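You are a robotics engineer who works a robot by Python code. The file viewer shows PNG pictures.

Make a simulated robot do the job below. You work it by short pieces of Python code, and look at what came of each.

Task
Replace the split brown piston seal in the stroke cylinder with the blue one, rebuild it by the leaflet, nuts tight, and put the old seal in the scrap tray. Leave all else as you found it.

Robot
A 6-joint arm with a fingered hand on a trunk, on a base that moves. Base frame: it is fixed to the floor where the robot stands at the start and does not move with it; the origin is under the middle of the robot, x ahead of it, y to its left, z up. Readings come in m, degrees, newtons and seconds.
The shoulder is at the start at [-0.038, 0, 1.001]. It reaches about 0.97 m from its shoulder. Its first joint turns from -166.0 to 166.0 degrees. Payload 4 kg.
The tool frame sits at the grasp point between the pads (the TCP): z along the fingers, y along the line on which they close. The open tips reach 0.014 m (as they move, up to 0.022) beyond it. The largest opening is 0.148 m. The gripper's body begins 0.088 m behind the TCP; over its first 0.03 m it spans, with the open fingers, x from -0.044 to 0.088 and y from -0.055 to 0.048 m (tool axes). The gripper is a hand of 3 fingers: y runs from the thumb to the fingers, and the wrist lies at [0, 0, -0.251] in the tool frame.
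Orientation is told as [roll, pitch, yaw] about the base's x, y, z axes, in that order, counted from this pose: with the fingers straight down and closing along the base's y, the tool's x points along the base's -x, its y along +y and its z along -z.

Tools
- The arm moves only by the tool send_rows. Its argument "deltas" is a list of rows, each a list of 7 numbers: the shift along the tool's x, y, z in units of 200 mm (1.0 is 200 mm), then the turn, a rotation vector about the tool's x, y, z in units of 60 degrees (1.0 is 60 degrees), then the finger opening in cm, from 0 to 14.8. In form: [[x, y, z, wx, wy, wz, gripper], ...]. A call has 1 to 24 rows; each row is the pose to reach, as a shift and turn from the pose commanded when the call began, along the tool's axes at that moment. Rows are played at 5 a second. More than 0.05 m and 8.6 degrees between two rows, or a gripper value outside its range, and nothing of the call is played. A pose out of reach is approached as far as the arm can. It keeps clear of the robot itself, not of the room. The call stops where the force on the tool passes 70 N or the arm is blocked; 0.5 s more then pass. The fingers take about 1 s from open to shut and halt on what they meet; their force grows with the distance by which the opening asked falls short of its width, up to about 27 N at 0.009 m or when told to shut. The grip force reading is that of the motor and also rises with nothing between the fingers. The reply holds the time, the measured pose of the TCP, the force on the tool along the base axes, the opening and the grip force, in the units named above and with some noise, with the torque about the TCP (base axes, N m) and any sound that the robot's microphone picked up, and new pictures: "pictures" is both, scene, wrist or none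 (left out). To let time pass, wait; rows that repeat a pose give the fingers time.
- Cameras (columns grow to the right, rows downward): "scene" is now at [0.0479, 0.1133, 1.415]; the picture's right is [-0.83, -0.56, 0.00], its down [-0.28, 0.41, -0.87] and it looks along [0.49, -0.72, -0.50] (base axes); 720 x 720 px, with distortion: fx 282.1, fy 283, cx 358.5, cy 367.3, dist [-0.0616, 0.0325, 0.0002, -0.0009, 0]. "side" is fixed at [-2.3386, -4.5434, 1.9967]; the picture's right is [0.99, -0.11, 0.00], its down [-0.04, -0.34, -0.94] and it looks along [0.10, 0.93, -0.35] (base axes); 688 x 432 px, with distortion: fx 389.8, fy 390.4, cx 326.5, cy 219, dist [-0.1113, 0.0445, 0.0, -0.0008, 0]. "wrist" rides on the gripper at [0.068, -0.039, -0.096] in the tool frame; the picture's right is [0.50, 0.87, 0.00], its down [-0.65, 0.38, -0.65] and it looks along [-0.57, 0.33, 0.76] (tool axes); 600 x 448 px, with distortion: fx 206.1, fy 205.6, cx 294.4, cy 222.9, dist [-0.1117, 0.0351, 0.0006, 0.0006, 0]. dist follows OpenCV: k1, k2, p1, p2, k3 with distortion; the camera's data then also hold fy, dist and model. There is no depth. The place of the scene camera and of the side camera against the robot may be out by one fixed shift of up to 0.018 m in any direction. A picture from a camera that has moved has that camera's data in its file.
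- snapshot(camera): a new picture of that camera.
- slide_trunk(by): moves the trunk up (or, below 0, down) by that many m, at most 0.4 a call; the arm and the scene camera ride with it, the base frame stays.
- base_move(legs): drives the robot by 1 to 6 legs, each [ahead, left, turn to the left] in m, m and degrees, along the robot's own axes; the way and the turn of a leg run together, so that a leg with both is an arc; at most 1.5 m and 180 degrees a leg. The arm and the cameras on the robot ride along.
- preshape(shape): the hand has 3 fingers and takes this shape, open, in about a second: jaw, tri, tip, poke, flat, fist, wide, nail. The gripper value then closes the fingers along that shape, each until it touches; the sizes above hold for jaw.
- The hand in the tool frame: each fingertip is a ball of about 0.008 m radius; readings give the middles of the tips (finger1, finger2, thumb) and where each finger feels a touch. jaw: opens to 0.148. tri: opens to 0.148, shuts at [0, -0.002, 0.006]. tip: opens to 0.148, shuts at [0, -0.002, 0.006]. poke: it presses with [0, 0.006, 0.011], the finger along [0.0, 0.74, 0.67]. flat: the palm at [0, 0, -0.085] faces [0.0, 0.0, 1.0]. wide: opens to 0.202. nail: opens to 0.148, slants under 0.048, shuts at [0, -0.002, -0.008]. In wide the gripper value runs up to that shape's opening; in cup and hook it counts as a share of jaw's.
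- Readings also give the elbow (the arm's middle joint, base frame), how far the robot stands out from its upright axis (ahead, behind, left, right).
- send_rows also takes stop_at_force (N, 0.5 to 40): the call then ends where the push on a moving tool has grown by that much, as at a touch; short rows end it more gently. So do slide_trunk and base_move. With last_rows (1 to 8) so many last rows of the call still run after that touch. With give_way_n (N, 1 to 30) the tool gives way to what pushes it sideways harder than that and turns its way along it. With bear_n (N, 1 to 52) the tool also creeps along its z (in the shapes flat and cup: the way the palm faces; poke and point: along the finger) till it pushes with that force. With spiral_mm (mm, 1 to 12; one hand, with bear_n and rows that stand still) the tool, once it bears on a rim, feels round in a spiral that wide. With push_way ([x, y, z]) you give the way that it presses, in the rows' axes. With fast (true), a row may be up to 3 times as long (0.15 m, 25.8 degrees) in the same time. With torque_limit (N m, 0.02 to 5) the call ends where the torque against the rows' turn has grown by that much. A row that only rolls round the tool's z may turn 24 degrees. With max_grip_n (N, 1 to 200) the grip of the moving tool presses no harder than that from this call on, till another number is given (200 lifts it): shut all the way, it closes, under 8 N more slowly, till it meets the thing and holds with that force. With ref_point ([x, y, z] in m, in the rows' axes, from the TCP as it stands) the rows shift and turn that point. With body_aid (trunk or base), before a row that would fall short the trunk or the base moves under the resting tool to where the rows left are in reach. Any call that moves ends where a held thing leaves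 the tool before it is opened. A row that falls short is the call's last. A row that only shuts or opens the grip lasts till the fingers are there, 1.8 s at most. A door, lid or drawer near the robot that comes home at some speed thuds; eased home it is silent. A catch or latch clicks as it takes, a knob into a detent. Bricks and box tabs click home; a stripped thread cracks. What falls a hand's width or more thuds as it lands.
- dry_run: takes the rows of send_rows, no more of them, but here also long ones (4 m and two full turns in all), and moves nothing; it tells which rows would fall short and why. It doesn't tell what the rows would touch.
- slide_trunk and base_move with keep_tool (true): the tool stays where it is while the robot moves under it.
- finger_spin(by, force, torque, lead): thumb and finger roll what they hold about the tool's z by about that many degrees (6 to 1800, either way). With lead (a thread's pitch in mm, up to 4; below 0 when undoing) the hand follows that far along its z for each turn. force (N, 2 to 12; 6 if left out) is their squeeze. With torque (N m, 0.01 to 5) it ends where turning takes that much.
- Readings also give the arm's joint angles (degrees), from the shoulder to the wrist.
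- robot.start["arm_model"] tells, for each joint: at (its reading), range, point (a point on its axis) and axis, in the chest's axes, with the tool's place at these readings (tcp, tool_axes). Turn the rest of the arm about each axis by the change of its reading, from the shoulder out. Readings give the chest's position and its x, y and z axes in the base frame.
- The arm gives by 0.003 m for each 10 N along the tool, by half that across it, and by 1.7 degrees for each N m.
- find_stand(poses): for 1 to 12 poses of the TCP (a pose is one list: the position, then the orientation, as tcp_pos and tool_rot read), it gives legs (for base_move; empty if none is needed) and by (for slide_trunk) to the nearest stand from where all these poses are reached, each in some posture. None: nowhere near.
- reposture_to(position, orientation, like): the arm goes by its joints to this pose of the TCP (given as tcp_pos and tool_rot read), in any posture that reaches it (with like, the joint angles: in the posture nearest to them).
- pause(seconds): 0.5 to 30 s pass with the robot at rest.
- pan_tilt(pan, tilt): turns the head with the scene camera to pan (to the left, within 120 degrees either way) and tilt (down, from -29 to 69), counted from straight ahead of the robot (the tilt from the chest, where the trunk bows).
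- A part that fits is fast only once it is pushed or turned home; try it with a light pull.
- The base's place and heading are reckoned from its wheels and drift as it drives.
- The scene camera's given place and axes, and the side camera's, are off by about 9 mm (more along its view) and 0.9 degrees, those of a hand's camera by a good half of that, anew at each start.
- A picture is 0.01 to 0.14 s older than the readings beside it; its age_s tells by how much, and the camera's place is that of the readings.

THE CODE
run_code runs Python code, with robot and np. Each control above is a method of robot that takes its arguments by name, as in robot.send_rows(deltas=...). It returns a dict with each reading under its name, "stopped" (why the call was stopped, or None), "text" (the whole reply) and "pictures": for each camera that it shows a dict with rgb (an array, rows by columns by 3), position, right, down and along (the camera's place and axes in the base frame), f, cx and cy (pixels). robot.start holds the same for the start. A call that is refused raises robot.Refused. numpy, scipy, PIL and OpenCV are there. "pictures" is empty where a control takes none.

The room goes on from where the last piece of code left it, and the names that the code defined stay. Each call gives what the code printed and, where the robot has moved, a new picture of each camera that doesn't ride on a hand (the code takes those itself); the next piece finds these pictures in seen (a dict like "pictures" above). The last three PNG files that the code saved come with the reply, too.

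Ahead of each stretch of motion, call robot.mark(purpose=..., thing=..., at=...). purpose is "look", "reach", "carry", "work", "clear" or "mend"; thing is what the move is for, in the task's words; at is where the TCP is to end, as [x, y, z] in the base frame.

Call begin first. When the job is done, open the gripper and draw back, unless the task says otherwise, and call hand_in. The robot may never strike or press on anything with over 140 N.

Request:
begin()

```text
The code runs in /workdir/runs/start0.
time_s: 0.0
tcp_pos: [0.2077, -0.3685, 1.1018]
tool_rot: [0.0, 0.0, 0.0]
wrist_force: [1.0, -0.3, -0.1]
wrist_torque: [0.0, -0.02, 0.0]
width: 0.148
finger_force: 0.1
shape: jaw
fingertips: [[0.0713, 0.0411, 0.0067], [-0.0712, 0.0412, 0.0056], [0.0, -0.0813, 0.0059]]
joint angles: [65.1, 3.2, 0.0, 89.6, 10.4, 82.5, -156.0]
elbow: [0.0612, -0.0522, 1.3627]
trunk travel left (down, up): [-0.15, 0.167]
robot x, y, heading: [-0.0002, 0.0024, -0.1]
stands out: [0.29, 0.316, 0.361, 0.459]
chest position: [-0.0665, 0.0004, 1.0066]
chest axes: [[0.9806, 0.0, -0.196], [0.0, 1.0, 0.0], [0.196, 0.0, 0.9806]]
head pan, tilt: [-55.7, 30.0]
at 0 s; pictures: scene, side
```

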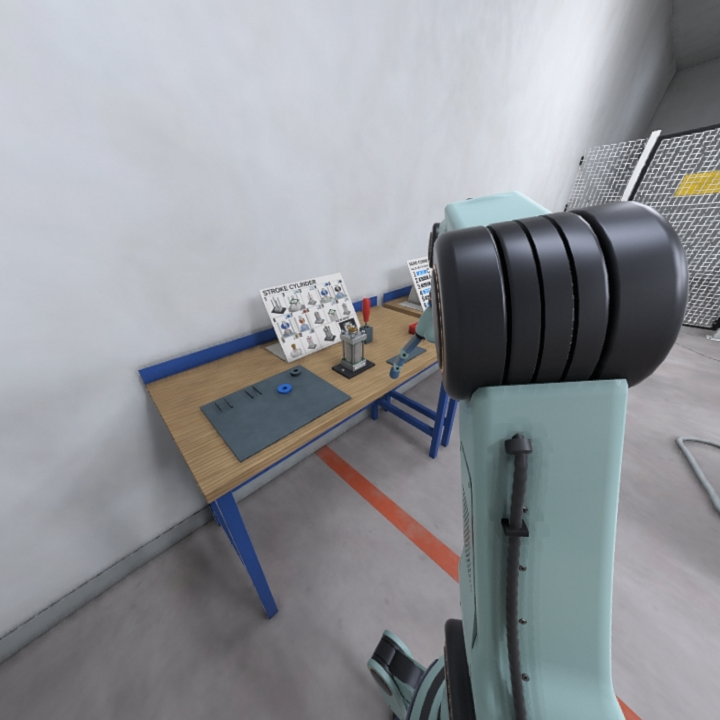

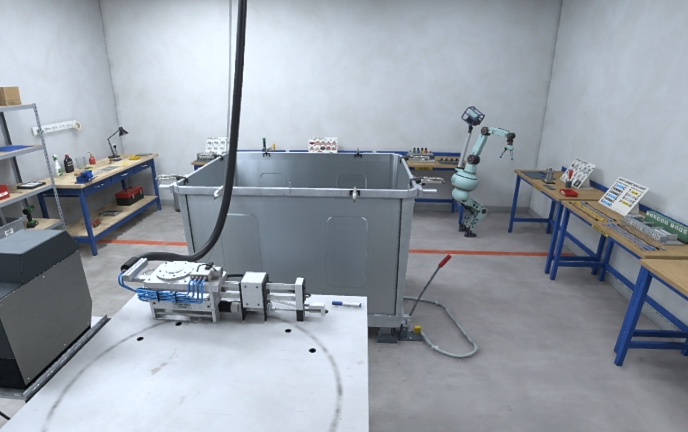

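```python
from PIL import Image
import cv2, json
print(robot.start.keys())
for k,v in robot.start.items():
    if k not in ('pictures',): print(k, v)
for c,p in robot.start['pictures'].items():
    print(c,{k:v for k,v in p.items() if k!='rgb'})
im=robot.start['pictures']['scene']['rgb']
Image.fromarray(im[240:480,180:460]).resize((1120,960),Image.LANCZOS).save('a.png')
print([m for m in dir(robot) if not m.startswith('_')])
```

```text
dict_keys(['stopped', 'text', 'time_s', 'tcp_pos', 'tool_rot', 'wrist_force', 'wrist_torque', 'width', 'finger_force', 'shape', 'fingertips', 'joint angles', 'elbow', 'trunk travel left (down, up)', 'robot x, y, heading', 'stands out', 'chest position', 'chest axes', 'head pan, tilt', 'pictures', 'arm_model'])
stopped None
text time_s: 0.0
tcp_pos: [0.2077, -0.3685, 1.1018]
tool_rot: [0.0, 0.0, 0.0]
wrist_force: [1.0, -0.3, -0.1]
wrist_torque: [0.0, -0.02, 0.0]
width: 0.148
finger_force: 0.1
shape: jaw
fingertips: [[0.0713, 0.0411, 0.0067], [-0.0712, 0.0412, 0.0056], [0.0, -0.0813, 0.0059]]
joint angles: [65.1, 3.2, 0.0, 89.6, 10.4, 82.5, -156.0]
elbow: [0.0612, -0.0522, 1.3627]
trunk travel left (down, up): [-0.15, 0.167]
robot x, y, heading: [-0.0002, 0.0024, -0.1]
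stands out: [0.29, 0.316, 0.361, 0.459]
chest position: [-0.0665, 0.0004, 1.0066]
chest axes: [[0.9806, 0.0, -0.196], [0.0, 1.0, 0.0], [0.196, 0.0, 0.9806]]
head pan, tilt: [-55.7, 30.0]
time_s 0.0
tcp_pos [0.2077, -0.3685, 1.1018]
tool_rot [0.0, 0.0, 0.0]
wrist_force [1.0, -0.3, -0.1]
wrist_torque [0.0, -0.02, 0.0]
width 0.148
finger_force 0.1
shape jaw
fingertips [[0.0713, 0.0411, 0.0067], [-0.0712, 0.0412, 0.0056], [0.0, -0.0813, 0.0059]]
joint angles [65.1, 3.2, 0.0, 89.6, 10.4, 82.5, -156.0]
elbow [0.0612, -0.0522, 1.3627]
trunk travel left (down, up) [-0.15, 0.167]
robot x, y, heading [-0.0002, 0.0024, -0.1]
stands out [0.29, 0.316, 0.361, 0.459]
chest position [-0.0665, 0.0004, 1.0066]
chest axes [[0.9806, 0.0, -0.196], [0.0, 1.0, 0.0], [0.196, 0.0, 0.9806]]
head pan, tilt [-55.7, 30.0]
arm_model {'at': [65.08, 3.2, 0.0, 89.64, 10.36, 82.45, -156.03], 'range': [[-164.0, 164.0], [-84.0, 118.0], [0.0, 0.0], [2.0, 147.0], [-164.0, 164.0], [-115.0, 115.0], [-172.0, 172.0]], 'point': [[0.03, 0.0, -0.1675], [0.03, 0.0, 0.0], [0.0326, -0.0057, 0.1121], [0.0548, -0.0534, 0.3717], [0.1021, -0.1553, 0.4042], [0.201, -0.3682, 0.3925], [0.2148, -0.3682, 0.3239]], 'axis': [[0.0, 0.0, -1.0], [0.9069, 0.4213, 0.0], [0.0, 0.0, 0.0], [0.9069, 0.4213, 0.0], [0.4208, -0.9058, -0.0495], [0.8959, 0.4063, 0.1797], [0.1966, 0.0, -0.9805]], 'slides': [False, False, False, False, False, False, False], 'tcp': [0.2503, -0.3682, 0.1468], 'tool_axes': [[-0.9805, -0.0001, -0.1966], [-0.0001, 1.0, 0.0], [0.1966, 0.0, -0.9805]]}
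scene {'position': array([0.0479, 0.1133, 1.415 ]), 'right': array([-0.8257, -0.5641,  0.    ]), 'down': array([-0.2819,  0.4126, -0.8662]), 'along': array([ 0.4887, -0.7152, -0.4997]), 'f': 282.1, 'cx': 358.5, 'cy': 367.3, 'fy': 283.0, 'dist': array([-0.0616,  0.0325,  0.0002, -0.0009,  0.    ]), 'model': 'radial', 'age_s': 0.085}
wrist {'position': array([ 0.1394, -0.4073,  1.198 ]), 'right': array([-4.987e-01,  8.668e-01,  4.000e-04]), 'down': array([0.6554, 0.3768, 0.6545]), 'along': array([ 0.5672,  0.3267, -0.756 ]), 'f': 206.1, 'cx': 294.4, 'cy': 222.9, 'fy': 205.6, 'dist': array([-0.1117,  0.0351,  0.0006,  0.0006,  0.    ]), 'model': 'radial', 'age_s': 0.094}
side {'position': array([-2.3386, -4.5434,  1.9967]), 'right': array([ 0.9944, -0.1054,  0.    ]), 'down': array([-0.0364, -0.3437, -0.9384]), 'along': array([ 0.0989,  0.9331, -0.3456]), 'f': 389.8, 'cx': 326.5, 'cy': 219.0, 'fy': 390.4, 'dist': array([-0.1113,  0.0445,  0.    , -0.0008,  0.    ]), 'model': 'radial', 'age_s': 0.098}
['Refused', 'start']
at 0 s; pictures: a.png
```

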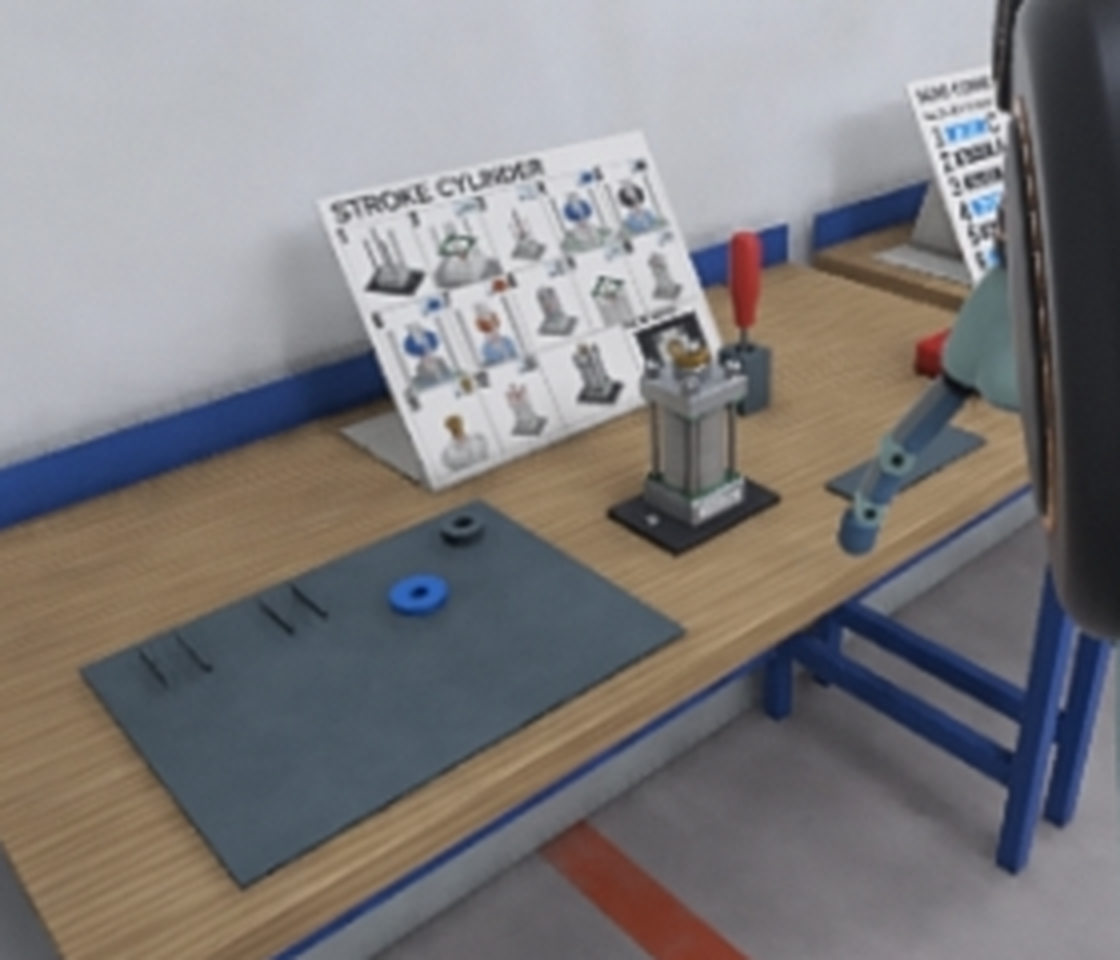

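```python
from scipy.spatial.transform import Rotation as Rot
def K_of(p): return np.array([[p['f'],0,p['cx']],[0,p['fy'],p['cy']],[0,0,1.]])
def ray(p,uv):
    n=cv2.undistortPointsIter(np.array([[uv]],float),K_of(p),np.array(p['dist'],float),None,None,(3,100,1e-10))[0,0]
    d=n[0]*p['right']+n[1]*p['down']+p['along']
    return np.array(p['position']),d/np.linalg.norm(d)
def onz(p,uv,z):
    o,d=ray(p,uv); return o+d*(z-o[2])/d[2]
def proj(p,P):
    P=np.atleast_2d(P).astype(float)
    Q=(P-p['position'])@np.array([p['right'],p['down'],p['along']]).T
    uv,_=cv2.projectPoints(Q,np.zeros(3),np.zeros(3),K_of(p),np.array(p['dist'],float))
    return uv[:,0,:].squeeze()
def tri(*obs):
    A=np.zeros((3,3));b=np.zeros(3);rs=[]
    for p,uv in obs:
        o,d=ray(p,uv);M=np.eye(3)-np.outer(d,d);A+=M;b+=M@o;rs.append((o,M))
    X=np.linalg.solve(A,b)
    return X,[round(float(np.linalg.norm(M@(X-o))),4) for o,M in rs]
def crop(p,box,s,name,grid=0):
    im=p['rgb'] if isinstance(p,dict) else p
    x0,y0,x1,y1=box
    I=Image.fromarray(np.ascontiguousarray(im)).crop(box).resize((int((x1-x0)*s),int((y1-y0)*s)),Image.LANCZOS)
    if grid:
        from PIL import ImageDraw
        D=ImageDraw.Draw(I)
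        for x in range((x0+grid-1)//grid*grid,x1,grid):
            X=(x-x0+.5)*s; D.line([(X,0),(X,8)],fill=(255,255,0)); D.text((X+2,8),str(x),fill=(255,255,0))
        for y in range((y0+grid-1)//grid*grid,y1,grid):
            Y=(y-y0+.5)*s; D.line([(0,Y),(8,Y)],fill=(255,255,0)); D.text((10,Y-4),str(y),fill=(255,255,0))
    I.save(name)
P0=robot.start['pictures']
crop(P0['wrist'],(0,0,600,448),2,'a.png',50)
crop(P0['side'],(440,80,688,280),4,'b.png',20)
```

```text
at 0 s; pictures: a.png, b.png
```

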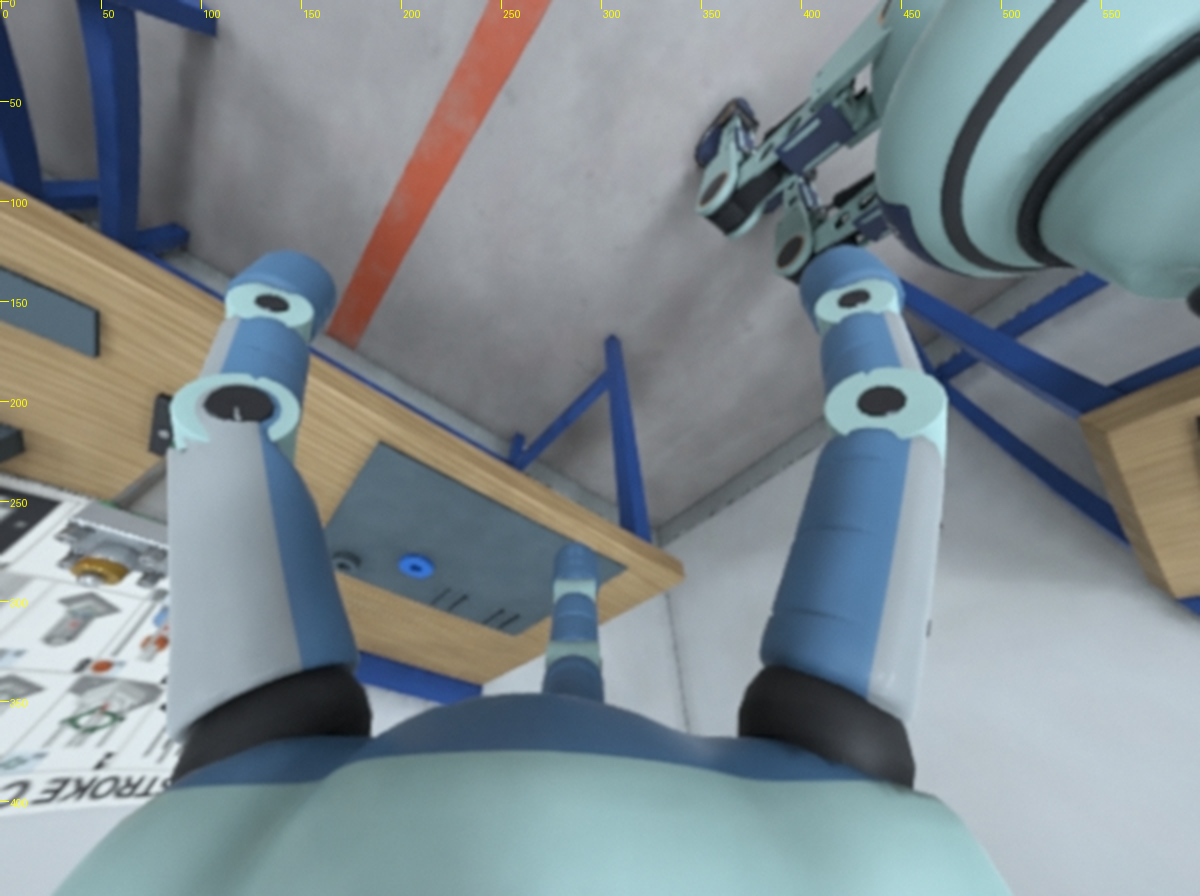

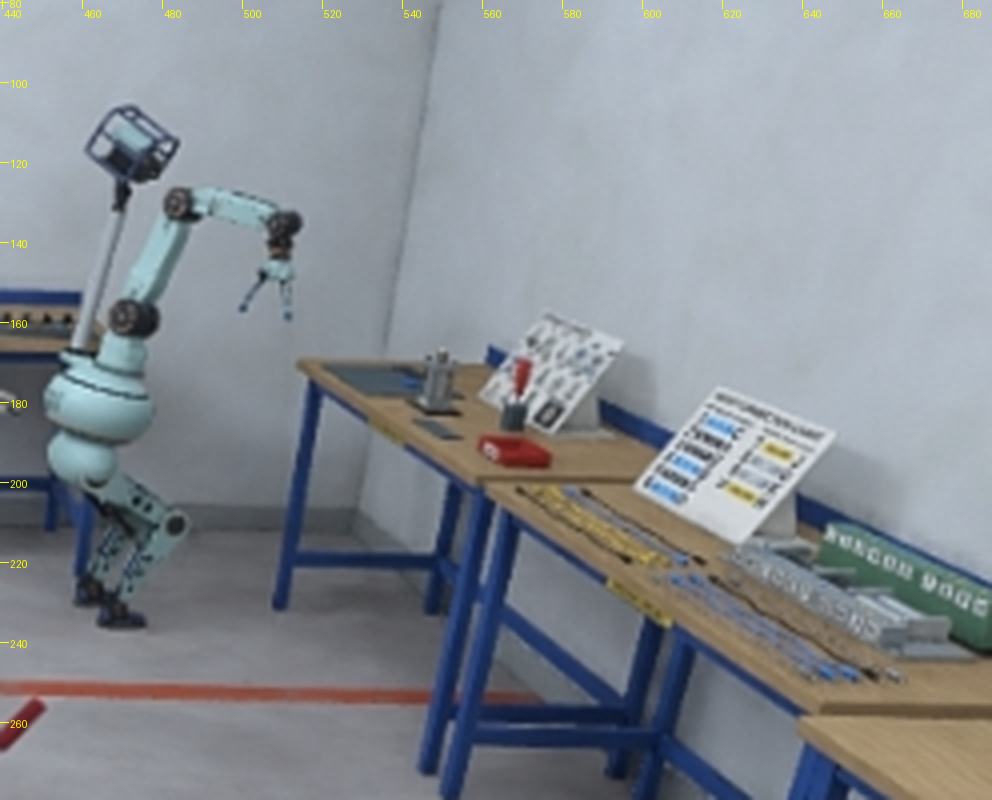

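```python
S,W,D=P0['scene'],P0['wrist'],P0['side']
sc=lambda x,y:(180+x/4-.5,240+y/4-.5)
wr=lambda x,y:(x/2-.5,y/2-.5)
sd=lambda x,y:(440+x/4-.5,80+y/4-.5)
print('blue',tri((S,sc(418,592)),(W,wr(416,567))))
print('ring',tri((S,sc(462,525)),(W,wr(346,564))))
print('mat FL',tri((S,sc(243,886)),(W,wr(628,566))))
print('mat FR',tri((S,sc(685,631)),(W,wr(381,441))))
print('mat BL',tri((S,sc(80,669)),(W,wr(515,635))))
print('bench corner',tri((S,(207,497)),(W,wr(683,573)),(D,sd(298,362))))
print('brass',tri((S,sc(688,354)),(W,wr(98,572)),(D,sd(441,352))))
z=0.86
for n,uv in dict(plateF=sc(677,548),plateR=sc(780,497),plateL=sc(610,513),mat2a=sc(826,487),mat2b=sc(985,440),leafL=sc(433,490),holder=sc(748,414),tray=sc(922,374),benchBL=(145,383),benchBR=sc(812,268),fe=sc(1025,470)).items():
    print(n,onz(S,uv,z).round(3))
```

```text
blue (array([ 0.67188408, -0.37400771,  0.89942094]), [0.0045, 0.0045])
ring (array([ 0.70857827, -0.46072972,  0.90624937]), [0.0057, 0.0057])
mat FL (array([ 0.54736483, -0.11310429,  0.87950426]), [0.0038, 0.0038])
mat FR (array([ 0.46706466, -0.4599886 ,  0.89534592]), [0.0031, 0.0031])
mat BL (array([ 0.82395008, -0.16731629,  0.88559481]), [0.0046, 0.0046])
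bench corner (array([ 0.54523907, -0.02169513,  0.878852  ]), [0.0151, 0.0167, 0.0311])
brass (array([ 0.60403093, -0.6356195 ,  1.04541833]), [0.0142, 0.0225, 0.0314])
plateF [ 0.582 -0.604  0.86 ]
plateR [ 0.554 -0.741  0.86 ]
plateL [ 0.675 -0.619  0.86 ]
mat2a [ 0.526 -0.785  0.86 ]
mat2b [ 0.433 -0.98   0.86 ]
leafL [ 0.854 -0.554  0.86 ]
holder [ 0.687 -0.887  0.86 ]
tray [ 0.571 -1.109  0.86 ]
benchBL [ 1.173 -0.144  0.86 ]
benchBR [ 0.897 -1.398  0.86 ]
fe [ 0.37  -0.937  0.86 ]
at 0 s; pictures: none, as the robot has not moved
```

```python
z=0.885
pts={}
for n,uv in dict(matFL=sc(243,886),matFR=sc(685,631),matBL=sc(80,669),matBR=sc(482,499),plateF=sc(677,548),plateR=sc(780,497),plateL=sc(610,513),mat2a=sc(826,487),mat2b=sc(985,440),leafL=sc(433,490),holder=sc(748,414),tray=sc(922,374),benchFL=(207,497),benchBL=(145,383),benchBR=sc(812,268),fe=sc(1025,470),fe2=sc(300,900)).items():
    pts[n]=onz(S,uv,z)
d=pts['matFL']-pts['matFR'];a=np.degrees(np.arctan2(d[1],d[0]))-90;print(a)
d=pts['benchFL']-pts['fe'];a2=np.degrees(np.arctan2(d[1],d[0]))-90;print(a2)
Rb=Rot.from_euler('z',a,degrees=True).as_matrix()
for n,p in pts.items(): print(n,p.round(3),(Rb.T@p).round(3))
for n,uv in dict(trayL=sd(480,452),trayR=sd(551,462),trayF=sd(515,468),mat2a=sd(412,421),mat2b=sd(462,437),benchFR=sd(475,480),leafR=sd(555,435)).items():
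    p=onz(D,uv,z);print(n,p.round(3),(Rb.T@p).round(3))
print(robot.find_stand(poses=[[0.59,-0.63,1.25,0,0,0],[0.59,-0.63,0.92,0,0,0],[0.68,-0.37,0.89,0,0,0],[0.55,-1.08,0.95,0,0,0]]))
```

```text
-10.616511692432425
-10.710677411808774
matFL [ 0.547 -0.113  0.885] [ 0.559 -0.01   0.885]
matFR [ 0.479 -0.475  0.885] [ 0.559 -0.378  0.885]
matBL [ 0.833 -0.171  0.885] [ 0.85  -0.015  0.885]
matBR [ 0.765 -0.538  0.885] [ 0.851 -0.388  0.885]
plateF [ 0.558 -0.572  0.885] [ 0.654 -0.459  0.885]
plateR [ 0.531 -0.702  0.885] [ 0.651 -0.593  0.885]
plateL [ 0.646 -0.586  0.885] [ 0.743 -0.457  0.885]
mat2a [ 0.504 -0.745  0.885] [ 0.633 -0.639  0.885]
mat2b [ 0.416 -0.93   0.885] [ 0.58  -0.838  0.885]
leafL [ 0.817 -0.524  0.885] [ 0.9   -0.364  0.885]
holder [ 0.658 -0.842  0.885] [ 0.802 -0.707  0.885]
tray [ 0.547 -1.054  0.885] [ 0.732 -0.935  0.885]
benchFL [ 0.522 -0.011  0.885] [0.515 0.085 0.885]
benchBL [ 1.122 -0.133  0.885] [1.127 0.076 0.885]
benchBR [ 0.859 -1.33   0.885] [ 1.089 -1.149  0.885]
fe [ 0.356 -0.89   0.885] [ 0.513 -0.809  0.885]
fe2 [ 0.51  -0.126  0.885] [ 0.525 -0.029  0.885]
trayL [ 0.524 -0.995  0.885] [ 0.698 -0.881  0.885]
trayR [ 0.66  -1.098  0.885] [ 0.851 -0.958  0.885]
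trayF [ 0.52  -1.14   0.885] [ 0.721 -1.024  0.885]
mat2a [ 0.532 -0.685  0.885] [ 0.649 -0.575  0.885]
mat2b [ 0.572 -0.854  0.885] [ 0.719 -0.734  0.885]
benchFR [ 0.339 -1.227  0.885] [ 0.559 -1.143  0.885]
leafR [ 0.865 -0.856  0.885] [ 1.008 -0.682  0.885]
{'stopped': None, 'text': 'legs: [[0.375, -0.6, 0.0]]\nby: 0.0', 'legs': [[0.375, -0.6, 0.0]], 'by': 0.0, 'pictures': {}}
at 0 s; pictures: scene, side
```

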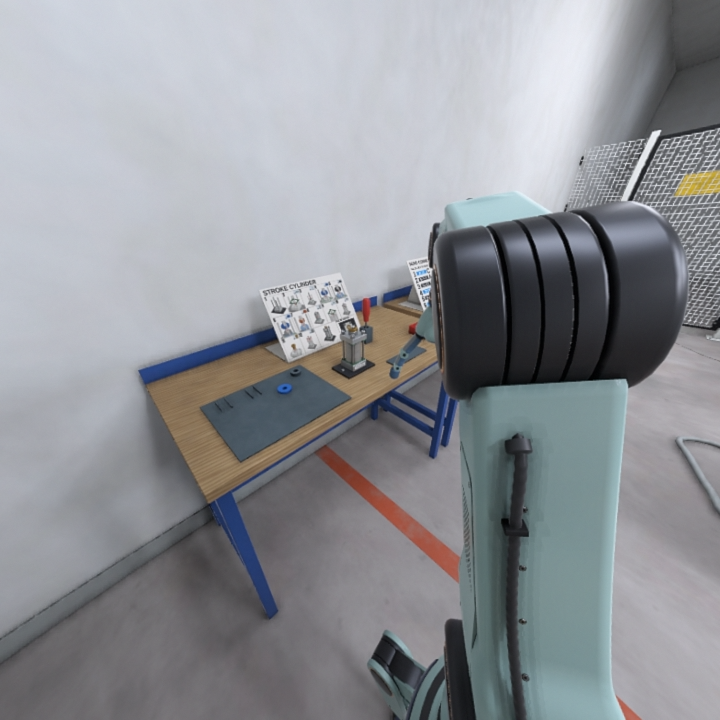

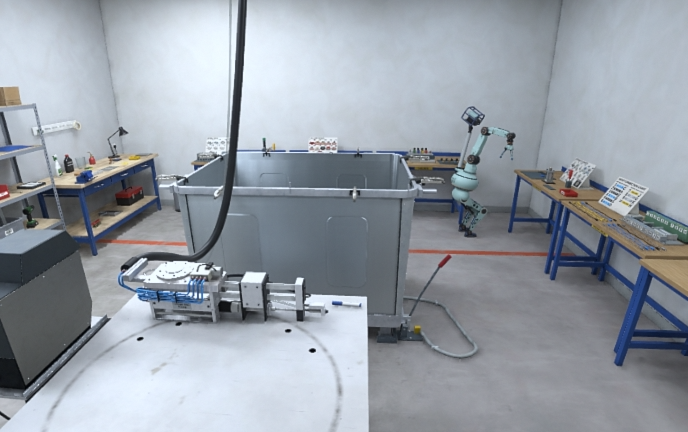

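```python
robot.mark(purpose="reach",thing="stroke cylinder",at=[0.31,-0.94,1.10])
r=robot.base_move(legs=[[0.222,-0.523,-10.65]])
print(r['text'])
robot.mark(purpose="look",thing="stroke cylinder and leaflet",at=list(r['tcp_pos']))
r=robot.pan_tilt(pan=-10,tilt=32)
print(r['text'])
S1=r['pictures']['scene']
crop(S1,(200,220,560,500),3.5,'a.png',20)
```

```text
time_s: 5.0
tcp_pos: [0.308, -0.9438, 1.1021]
tool_rot: [0.0, 0.0, -11.1]
wrist_force: [0.3, -0.1, 0.5]
wrist_torque: [-0.04, 0.03, -0.01]
width: 0.148
finger_force: 0.0
shape: jaw
fingertips: [[0.0713, 0.0411, 0.0067], [-0.0712, 0.0412, 0.0056], [0.0, -0.0813, 0.0059]]
joint angles: [65.1, 3.2, 0.0, 89.6, 10.4, 82.5, -156.0]
elbow: [0.2244, -0.6067, 1.3609]
trunk travel left (down, up): [-0.15, 0.167]
robot x, y, heading: [0.1744, -0.5447, -11.1]
stands out: [0.29, 0.316, 0.361, 0.459]
chest position: [0.1105, -0.5308, 1.0058]
chest axes: [[0.9624, -0.1882, -0.1958], [0.1918, 0.9814, -0.0002], [0.1922, -0.0374, 0.9806]]
head pan, tilt: [-55.7, 30.0]
time_s: 6.6
tcp_pos: [0.3082, -0.9443, 1.102]
tool_rot: [0.0, 0.0, -11.1]
wrist_force: [-0.3, -0.1, 1.0]
wrist_torque: [0.02, -0.03, 0.02]
width: 0.148
finger_force: 0.0
shape: jaw
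fingertips: [[0.0713, 0.0411, 0.0067], [-0.0712, 0.0412, 0.0056], [0.0, -0.0813, 0.0059]]
joint angles: [65.1, 3.2, 0.0, 89.6, 10.4, 82.5, -156.0]
elbow: [0.2244, -0.6067, 1.3609]
trunk travel left (down, up): [-0.15, 0.167]
robot x, y, heading: [0.1744, -0.5449, -11.1]
stands out: [0.29, 0.316, 0.349, 0.459]
chest position: [0.1107, -0.5313, 1.0058]
chest axes: [[0.9624, -0.1881, -0.196], [0.1918, 0.9814, 0.0], [0.1924, -0.0376, 0.9806]]
head pan, tilt: [-10.0, 32.1]
at 7 s; pictures: scene, side, a.png
```

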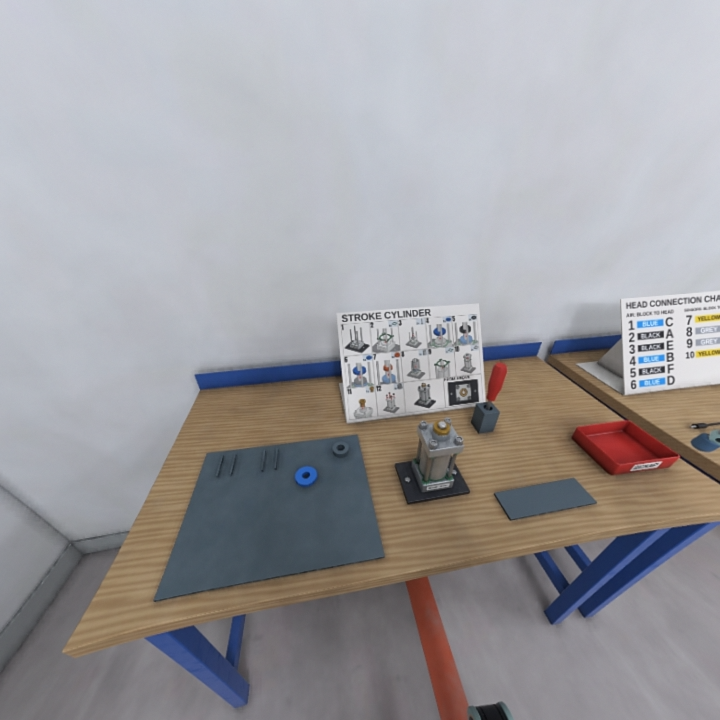

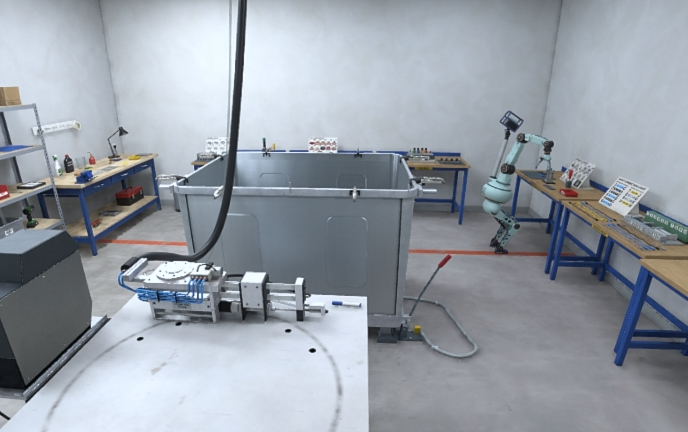

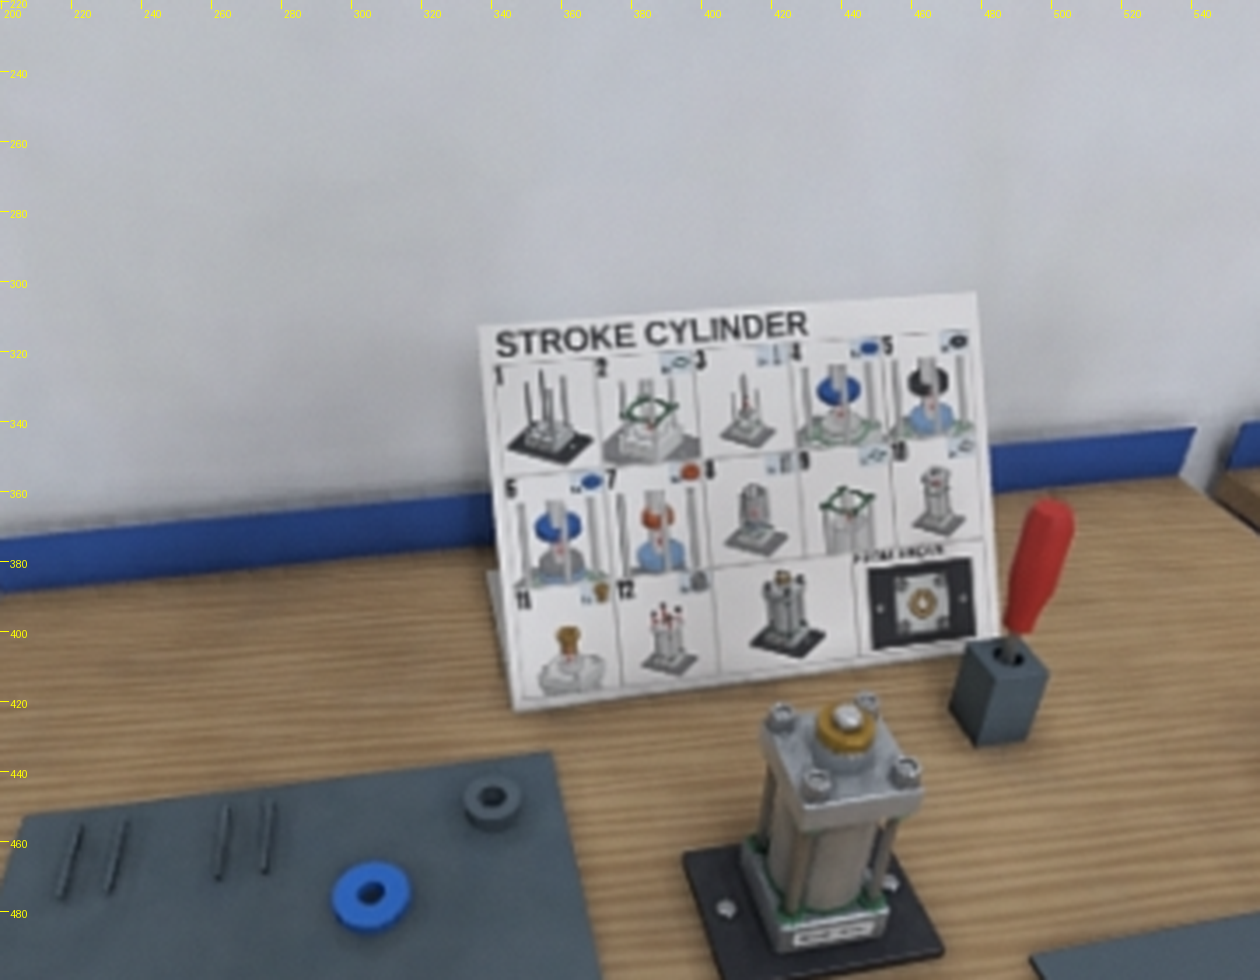

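```python
def snap(cam,n=1):
    ps=[robot.snapshot(camera=cam)['pictures'][cam] for _ in range(n)]
    p=dict(ps[-1]); p['rgb']=np.clip(np.mean([q['rgb'].astype(float) for q in ps],0)+.5,0,255).astype(np.uint8)
    return p
S1=snap('scene',6)
print({k:v for k,v in S1.items() if k!='rgb'})
crop(S1,(330,295,495,430),7,'a.png',20)
crop(S1,(385,355,525,515),7,'b.png',10)
crop(S1,(190,420,370,510),6,'c.png',10)
```

```text
{'position': array([ 0.3066, -0.3753,  1.4108]), 'right': array([-0.3597, -0.9331,  0.    ]), 'down': array([-0.4954,  0.191 , -0.8474]), 'along': array([ 0.7907, -0.3048, -0.5309]), 'f': 282.1, 'cx': 358.5, 'cy': 367.3, 'fy': 283.0, 'dist': array([-0.0616,  0.0325,  0.0002, -0.0009,  0.    ]), 'model': 'radial', 'age_s': 0.072}
at 7 s; pictures: a.png, b.png, c.png
```

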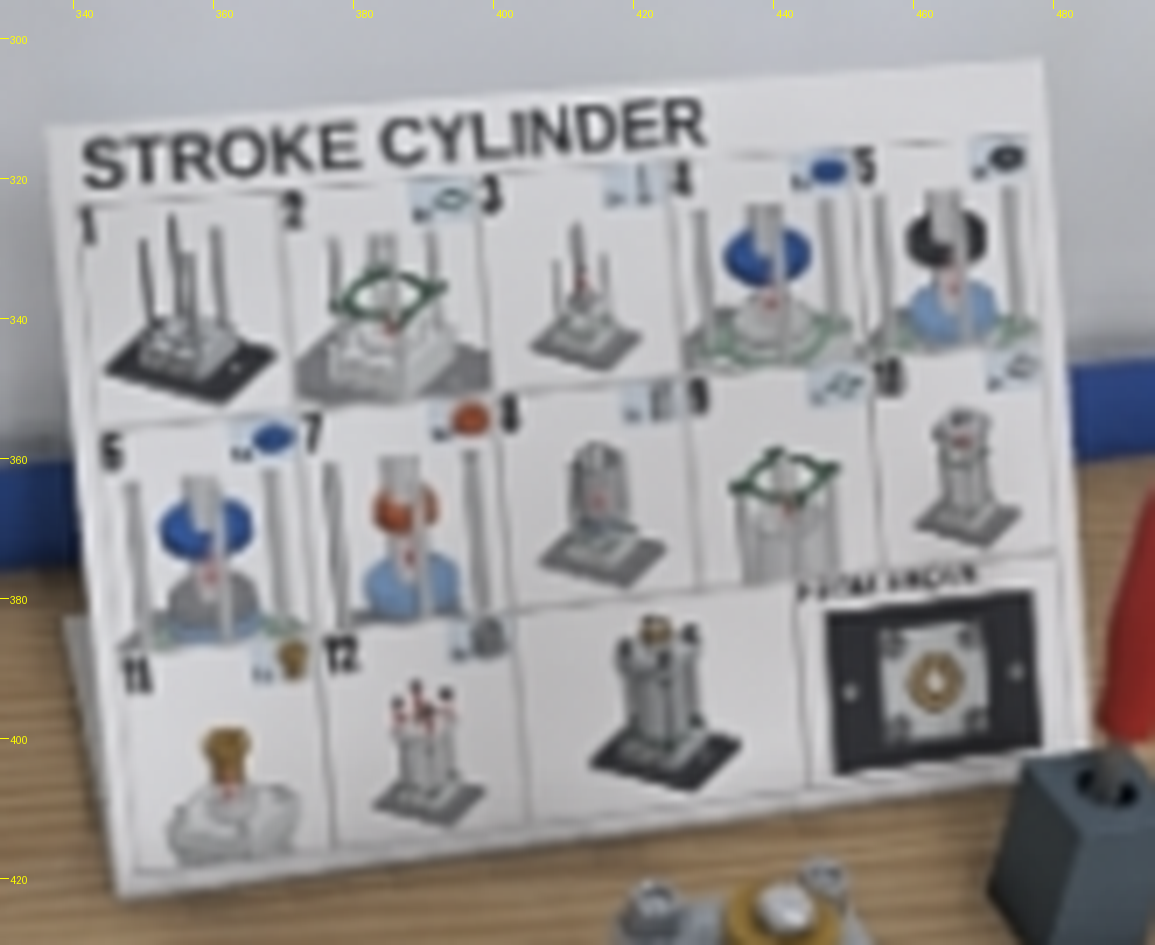

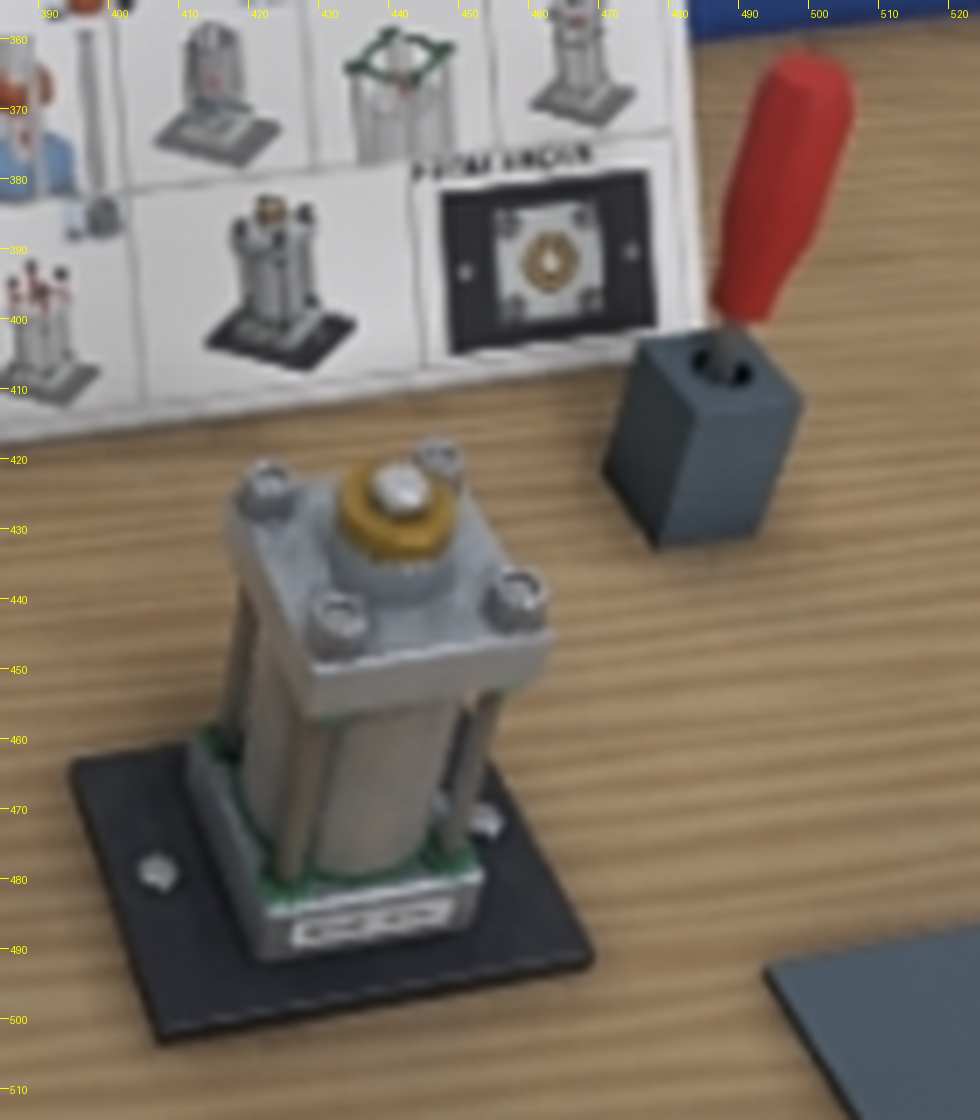

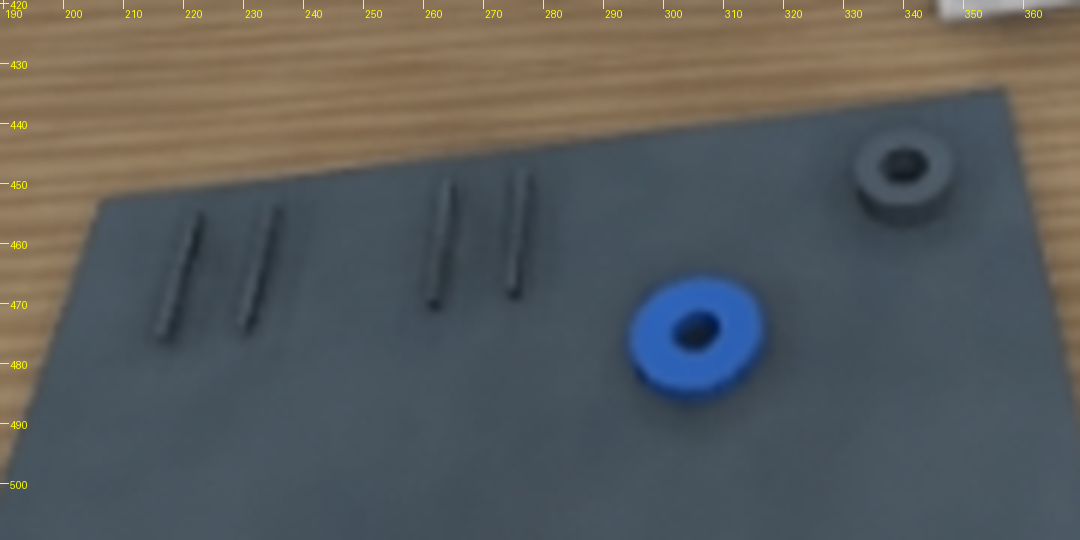

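```python
b=lambda x,y:(385+x/7-.5,355+y/7-.5)
a_=lambda x,y:(330+x/7-.5,295+y/7-.5)
c_=lambda x,y:(190+x/6-.5,420+y/6-.5)
def B(p): return (Rb.T@p).round(4)
for n,o in dict(blue=(sc(418,592),c_(696,332)),ring=(sc(462,522),c_(903,165)),matBL=(sc(80,669),c_(100,201)),matBR=(sc(482,499),c_(1007,88)),matFL=(sc(243,886),(154,600)),matFR=(sc(685,631),(384,556)),
   plateF=(sc(677,548),b(160,1035)),plateR=(sc(780,495),b(595,955)),plateL=(sc(610,511),b(70,765)),leafTL=(sc(317,199),a_(47,128)),leafTR=(sc(640,129),a_(1042,58)),leafBL=(sc(433,490),a_(120,898)),
   handle=(sc(746,236),b(808,78)),rodtop=(sc(688,346),b(400,488))).items():
    X,e=tri((S,o[0]),(S1,o[1]));print(n,X.round(4),B(X),e)
crop(S1,(480,400,720,540),5,'a.png',20)
W1=snap('wrist',3)
crop(W1,(0,0,600,448),2,'b.png',50)
```

```text
blue [ 0.7269 -0.4117  0.8657] [ 0.7903 -0.2707  0.8657] [0.0048, 0.0048]
ring [ 0.7687 -0.5079  0.8758] [ 0.8491 -0.3575  0.8758] [0.0048, 0.0048]
matBL [ 0.8902 -0.1893  0.8514] [ 0.9099 -0.022   0.8514] [0.0046, 0.0046]
matBR [ 0.8051 -0.5681  0.862 ] [ 0.8959 -0.41    0.862 ] [0.006, 0.006]
matFL [ 0.5923 -0.1291  0.8444] [ 0.606  -0.0177  0.8444] [0.0054, 0.0054]
matFR [ 0.512  -0.5091  0.8528] [ 0.5971 -0.4061  0.8528] [0.0061, 0.0061]
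plateF [ 0.5824 -0.5949  0.8668] [ 0.682  -0.4774  0.8668] [0.0061, 0.0061]
plateR [ 0.5566 -0.7342  0.8656] [ 0.6824 -0.6191  0.8656] [0.006, 0.006]
plateL [ 0.6789 -0.6149  0.8664] [ 0.7806 -0.4793  0.8664] [0.0071, 0.0071]
leafTL [ 0.9967 -0.5778  1.1323] [ 1.0861 -0.3843  1.1323] [0.0014, 0.0014]
leafTR [ 0.899  -0.9704  1.1442] [ 1.0624 -0.7882  1.1442] [0.0021, 0.0021]
leafBL [ 0.8613 -0.5563  0.8593] [ 0.9491 -0.3881  0.8593] [0.0042, 0.0042]
handle [ 0.6923 -0.877   1.0726] [ 0.842  -0.7345  1.0726] [0.0057, 0.0057]
rodtop [ 0.6167 -0.6683  1.0326] [ 0.7293 -0.5432  1.0326] [0.0034, 0.0034]
at 7 s; pictures: a.png, b.png
```

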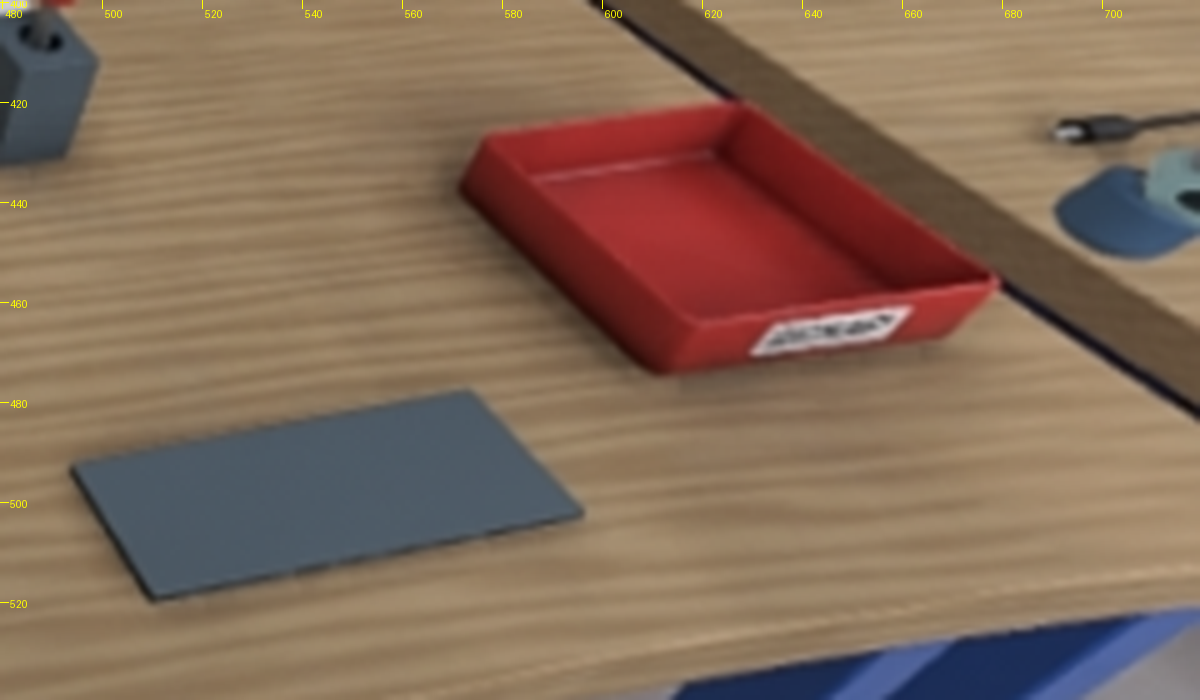

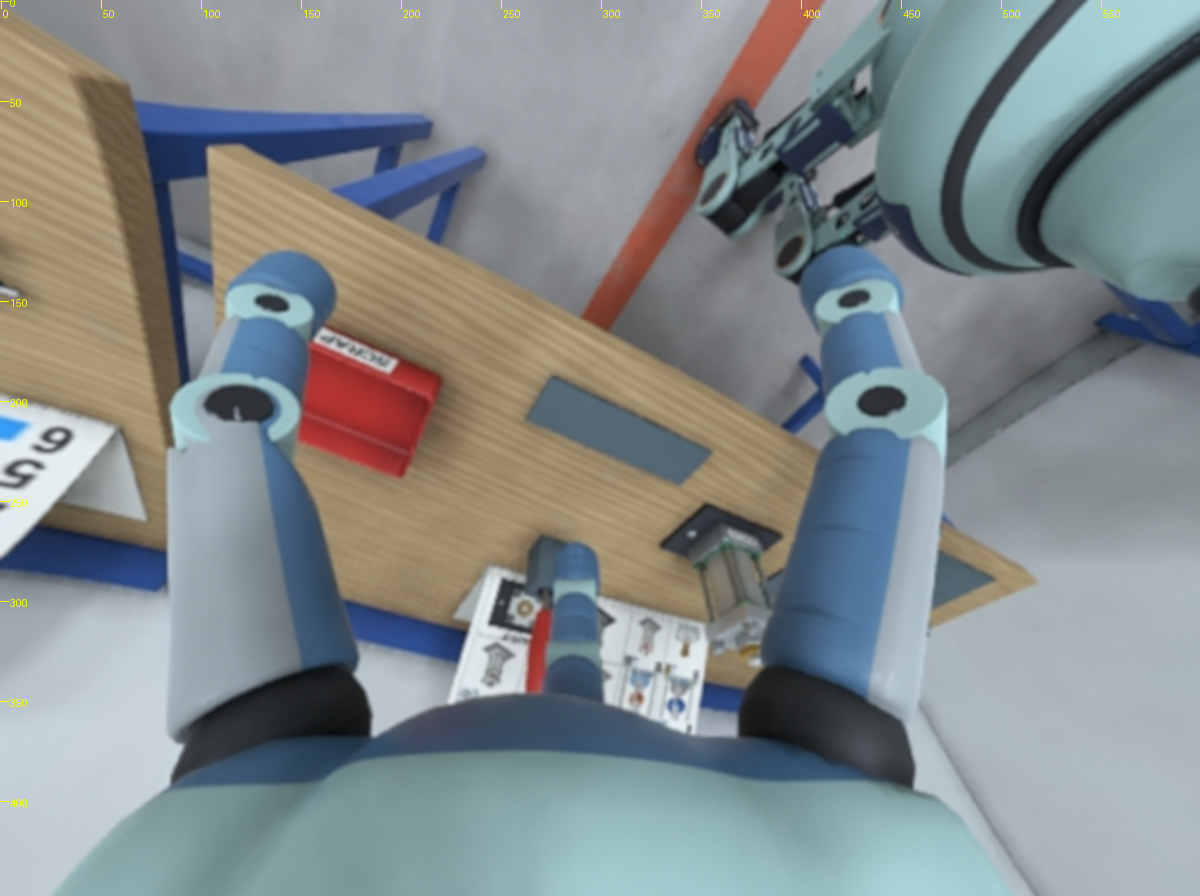

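```python
t_=lambda x,y:(480+x/5-.5,400+y/5-.5)
for n,o in dict(m2FL=(t_(152,600),wr(713,452)),m2BL=(t_(70,466),wr(682,485)),m2BR=(t_(470,389),wr(526,418)),m2FR=(t_(585,512),wr(553,375)),plFR=(b(595,955),wr(706,505)),plFL=(b(160,1035),wr(782,537)),
      trayFLtop=(t_(697,326),wr(441,379)),trayBLtop=(t_(487,136),wr(404,477)),matFL=((154,600),wr(996,578)),bench=((62.5,652),wr(1039,580))).items():
    X,e=tri((S1,o[0]),(W1,o[1]));print(n,X.round(4),B(X),e)
AM=robot.start['arm_model']
J=[0,1,3,4,5,6]
def fk_chest(q):
    R=np.eye(3);t=np.zeros(3);pts=[]
    for i in range(7):
        p=np.array(AM['point'][i]);pts.append(R@p+t)
        if i==2: continue
        ax=np.array(AM['axis'][i]);ax=ax/np.linalg.norm(ax)
        Ri=Rot.from_rotvec(ax*np.radians(q[i]-AM['at'][i])).as_matrix()
        t=t+R@(p-Ri@p);R=R@Ri
    return R@np.array(AM['tcp'])+t,R@np.array(AM['tool_axes']).T,pts
def fk(q,st):
    C=np.array(st['chest axes']).T;c=np.array(st['chest position'])
    p,R,pts=fk_chest(q);return C@p+c,C@R,[C@x+c for x in pts]
R0=np.diag([-1.,1,-1])
def Rof(rpy): return Rot.from_euler('xyz',rpy,degrees=True).as_matrix()@R0
def rpyof(R): return Rot.from_matrix(R@R0.T).as_euler('xyz',degrees=True)
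p,R,_=fk(r['joint angles'],r);print(p,rpyof(R),r['tcp_pos'],r['tool_rot'])
from scipy.optimize import least_squares
def ik(p,R,st,q0=None):
    q0=np.array(st['joint angles'] if q0 is None else q0,float)
    def f(x):
        q=q0.copy();q[J]=x;pp,RR,_=fk(q,st)
        return np.r_[(pp-p)*100,Rot.from_matrix(RR@R.T).as_rotvec()*20]
    lo=np.array(AM['range'])[J,0];hi=np.array(AM['range'])[J,1]
    s=least_squares(f,np.clip(q0[J],lo+.01,hi-.01),bounds=(lo,hi));q=q0.copy();q[J]=s.x
    return q.round(1),round(float(np.linalg.norm(s.fun)),3)
for nm,pb in dict(cylhi=[0.72,-0.54,1.2],cyltop=[0.72,-0.54,1.04],cyllo=[0.72,-0.54,0.92],ribs=[0.83,-0.15,0.88],ring=[0.84,-0.35,0.9],tray=[0.74,-1.0,0.92],m2=[0.62,-0.75,0.88],sd=[0.84,-0.73,1.05],sdhi=[0.84,-0.73,1.2],matF=[0.62,-0.25,0.88]).items():
    for yaw in (-41,-100):
        print(nm,yaw,ik(Rb@pb,Rof([0,0,yaw]),r,[20,20,0,70,0,80,-100]))
```

```text
m2FL [ 0.4708 -0.7535  0.8771] [ 0.6016 -0.6538  0.8771] [0.0061, 0.0061]
m2BL [ 0.526  -0.7628  0.8795] [ 0.6576 -0.6528  0.8795] [0.007, 0.007]
m2BR [ 0.4875 -0.9519  0.8834] [ 0.6545 -0.8458  0.8834] [0.007, 0.007]
m2FR [ 0.4311 -0.94    0.8845] [ 0.5969 -0.8445  0.8845] [0.0061, 0.0061]
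plFR [ 0.5484 -0.7187  0.8791] [ 0.6714 -0.6054  0.8791] [0.0072, 0.0072]
plFL [ 0.5754 -0.5854  0.8771] [ 0.6734 -0.4694  0.8771] [0.0072, 0.0072]
trayFLtop [ 0.4554 -1.0325  0.9145] [ 0.6378 -0.9309  0.9145] [0.0142, 0.0142]
trayBLtop [ 0.5703 -1.0542  0.9216] [ 0.7547 -0.9311  0.9216] [0.0084, 0.0084]
matFL [ 0.575  -0.1351  0.8664] [ 0.59   -0.0268  0.8664] [0.0105, 0.0105]
bench [ 0.5646 -0.0331  0.858 ] [0.561  0.0714 0.858 ] [0.0113, 0.0113]
[ 0.30927982 -0.94521373  1.10095744] [  0.02278435  -0.06653637 -11.10060454] [0.3082, -0.9443, 1.102] [0.0, 0.0, -11.1]
cylhi -41 (array([  5.1,   7.2,   0. ,  59.8,   1. , 101.8, -64.8]), 0.0)
cylhi -100 (array([  5.1,   7.2,   0. ,  59.8,   1. , 101.8,  -5.8]), 0.0)
cyltop -41 (array([  4.7,   5.2,   0. ,  89.4,   1. ,  74.2, -64.9]), 0.0)
cyltop -100 (array([ 4.7,  5.2,  0. , 89.4,  1. , 74.2, -5.9]), 0.0)
cyllo -41 (array([  4.4,  11. ,   0. , 101.6,   1. ,  56.1, -65. ]), 0.0)
cyllo -100 (array([  4.4,  11. ,   0. , 101.6,   1. ,  56.1,  -6. ]), 0.0)
ribs -41 (array([-32.8,  50.5,   0. ,  40. ,  -6.2,  80. , -26.7]), 0.0)
ribs -100 (array([-32.8,  50.5,   0. ,  40. ,  -6.2,  80. ,  32.3]), 0.0)
ring -41 (array([-15.6,  33.1,   0. ,  67.6,  -3.2,  68.4, -43.6]), 0.0)
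ring -100 (array([-15.6,  33.1,   0. ,  67.6,  -3.2,  68.4,  15.4]), 0.0)
tray -41 (array([  46.8,   62.7,    0. ,   12.1,    8.3,   96.7, -105.2]), 0.294)
tray -100 (array([ 46.8,  62.7,   0. ,  12.1,   8.3,  96.7, -46.2]), 0.294)
m2 -41 (array([  34.8,   12.4,    0. ,  110.1,    8.6,   48.5, -100. ]), 0.0)
m2 -100 (array([ 34.8,  12.4,   0. , 110.1,   8.6,  48.5, -41. ]), 0.0)
sd -41 (array([ 22.7,  38.7,   0. ,  33. ,   4.4,  97.9, -81.7]), 0.0)
sd -100 (array([ 22.7,  38.7,   0. ,  33. ,   4.4,  97.9, -22.7]), 0.0)
sdhi -41 (array([ 24. ,  37.3,   0. ,  12.1,   5.4, 111. , -81. ]), 4.311)
sdhi -100 (array([ 24. ,  37.3,   0. ,  12.1,   5.4, 111. , -22. ]), 4.311)
matF -41 (array([-36.2,  12.8,   0. , 109.7,  -8.9,  48.7, -18.6]), 0.0)
matF -100 (array([-36.2,  12.8,   0. , 109.7,  -8.9,  48.7,  40.4]), 0.0)
at 7 s; pictures: none, as the robot has not moved
```

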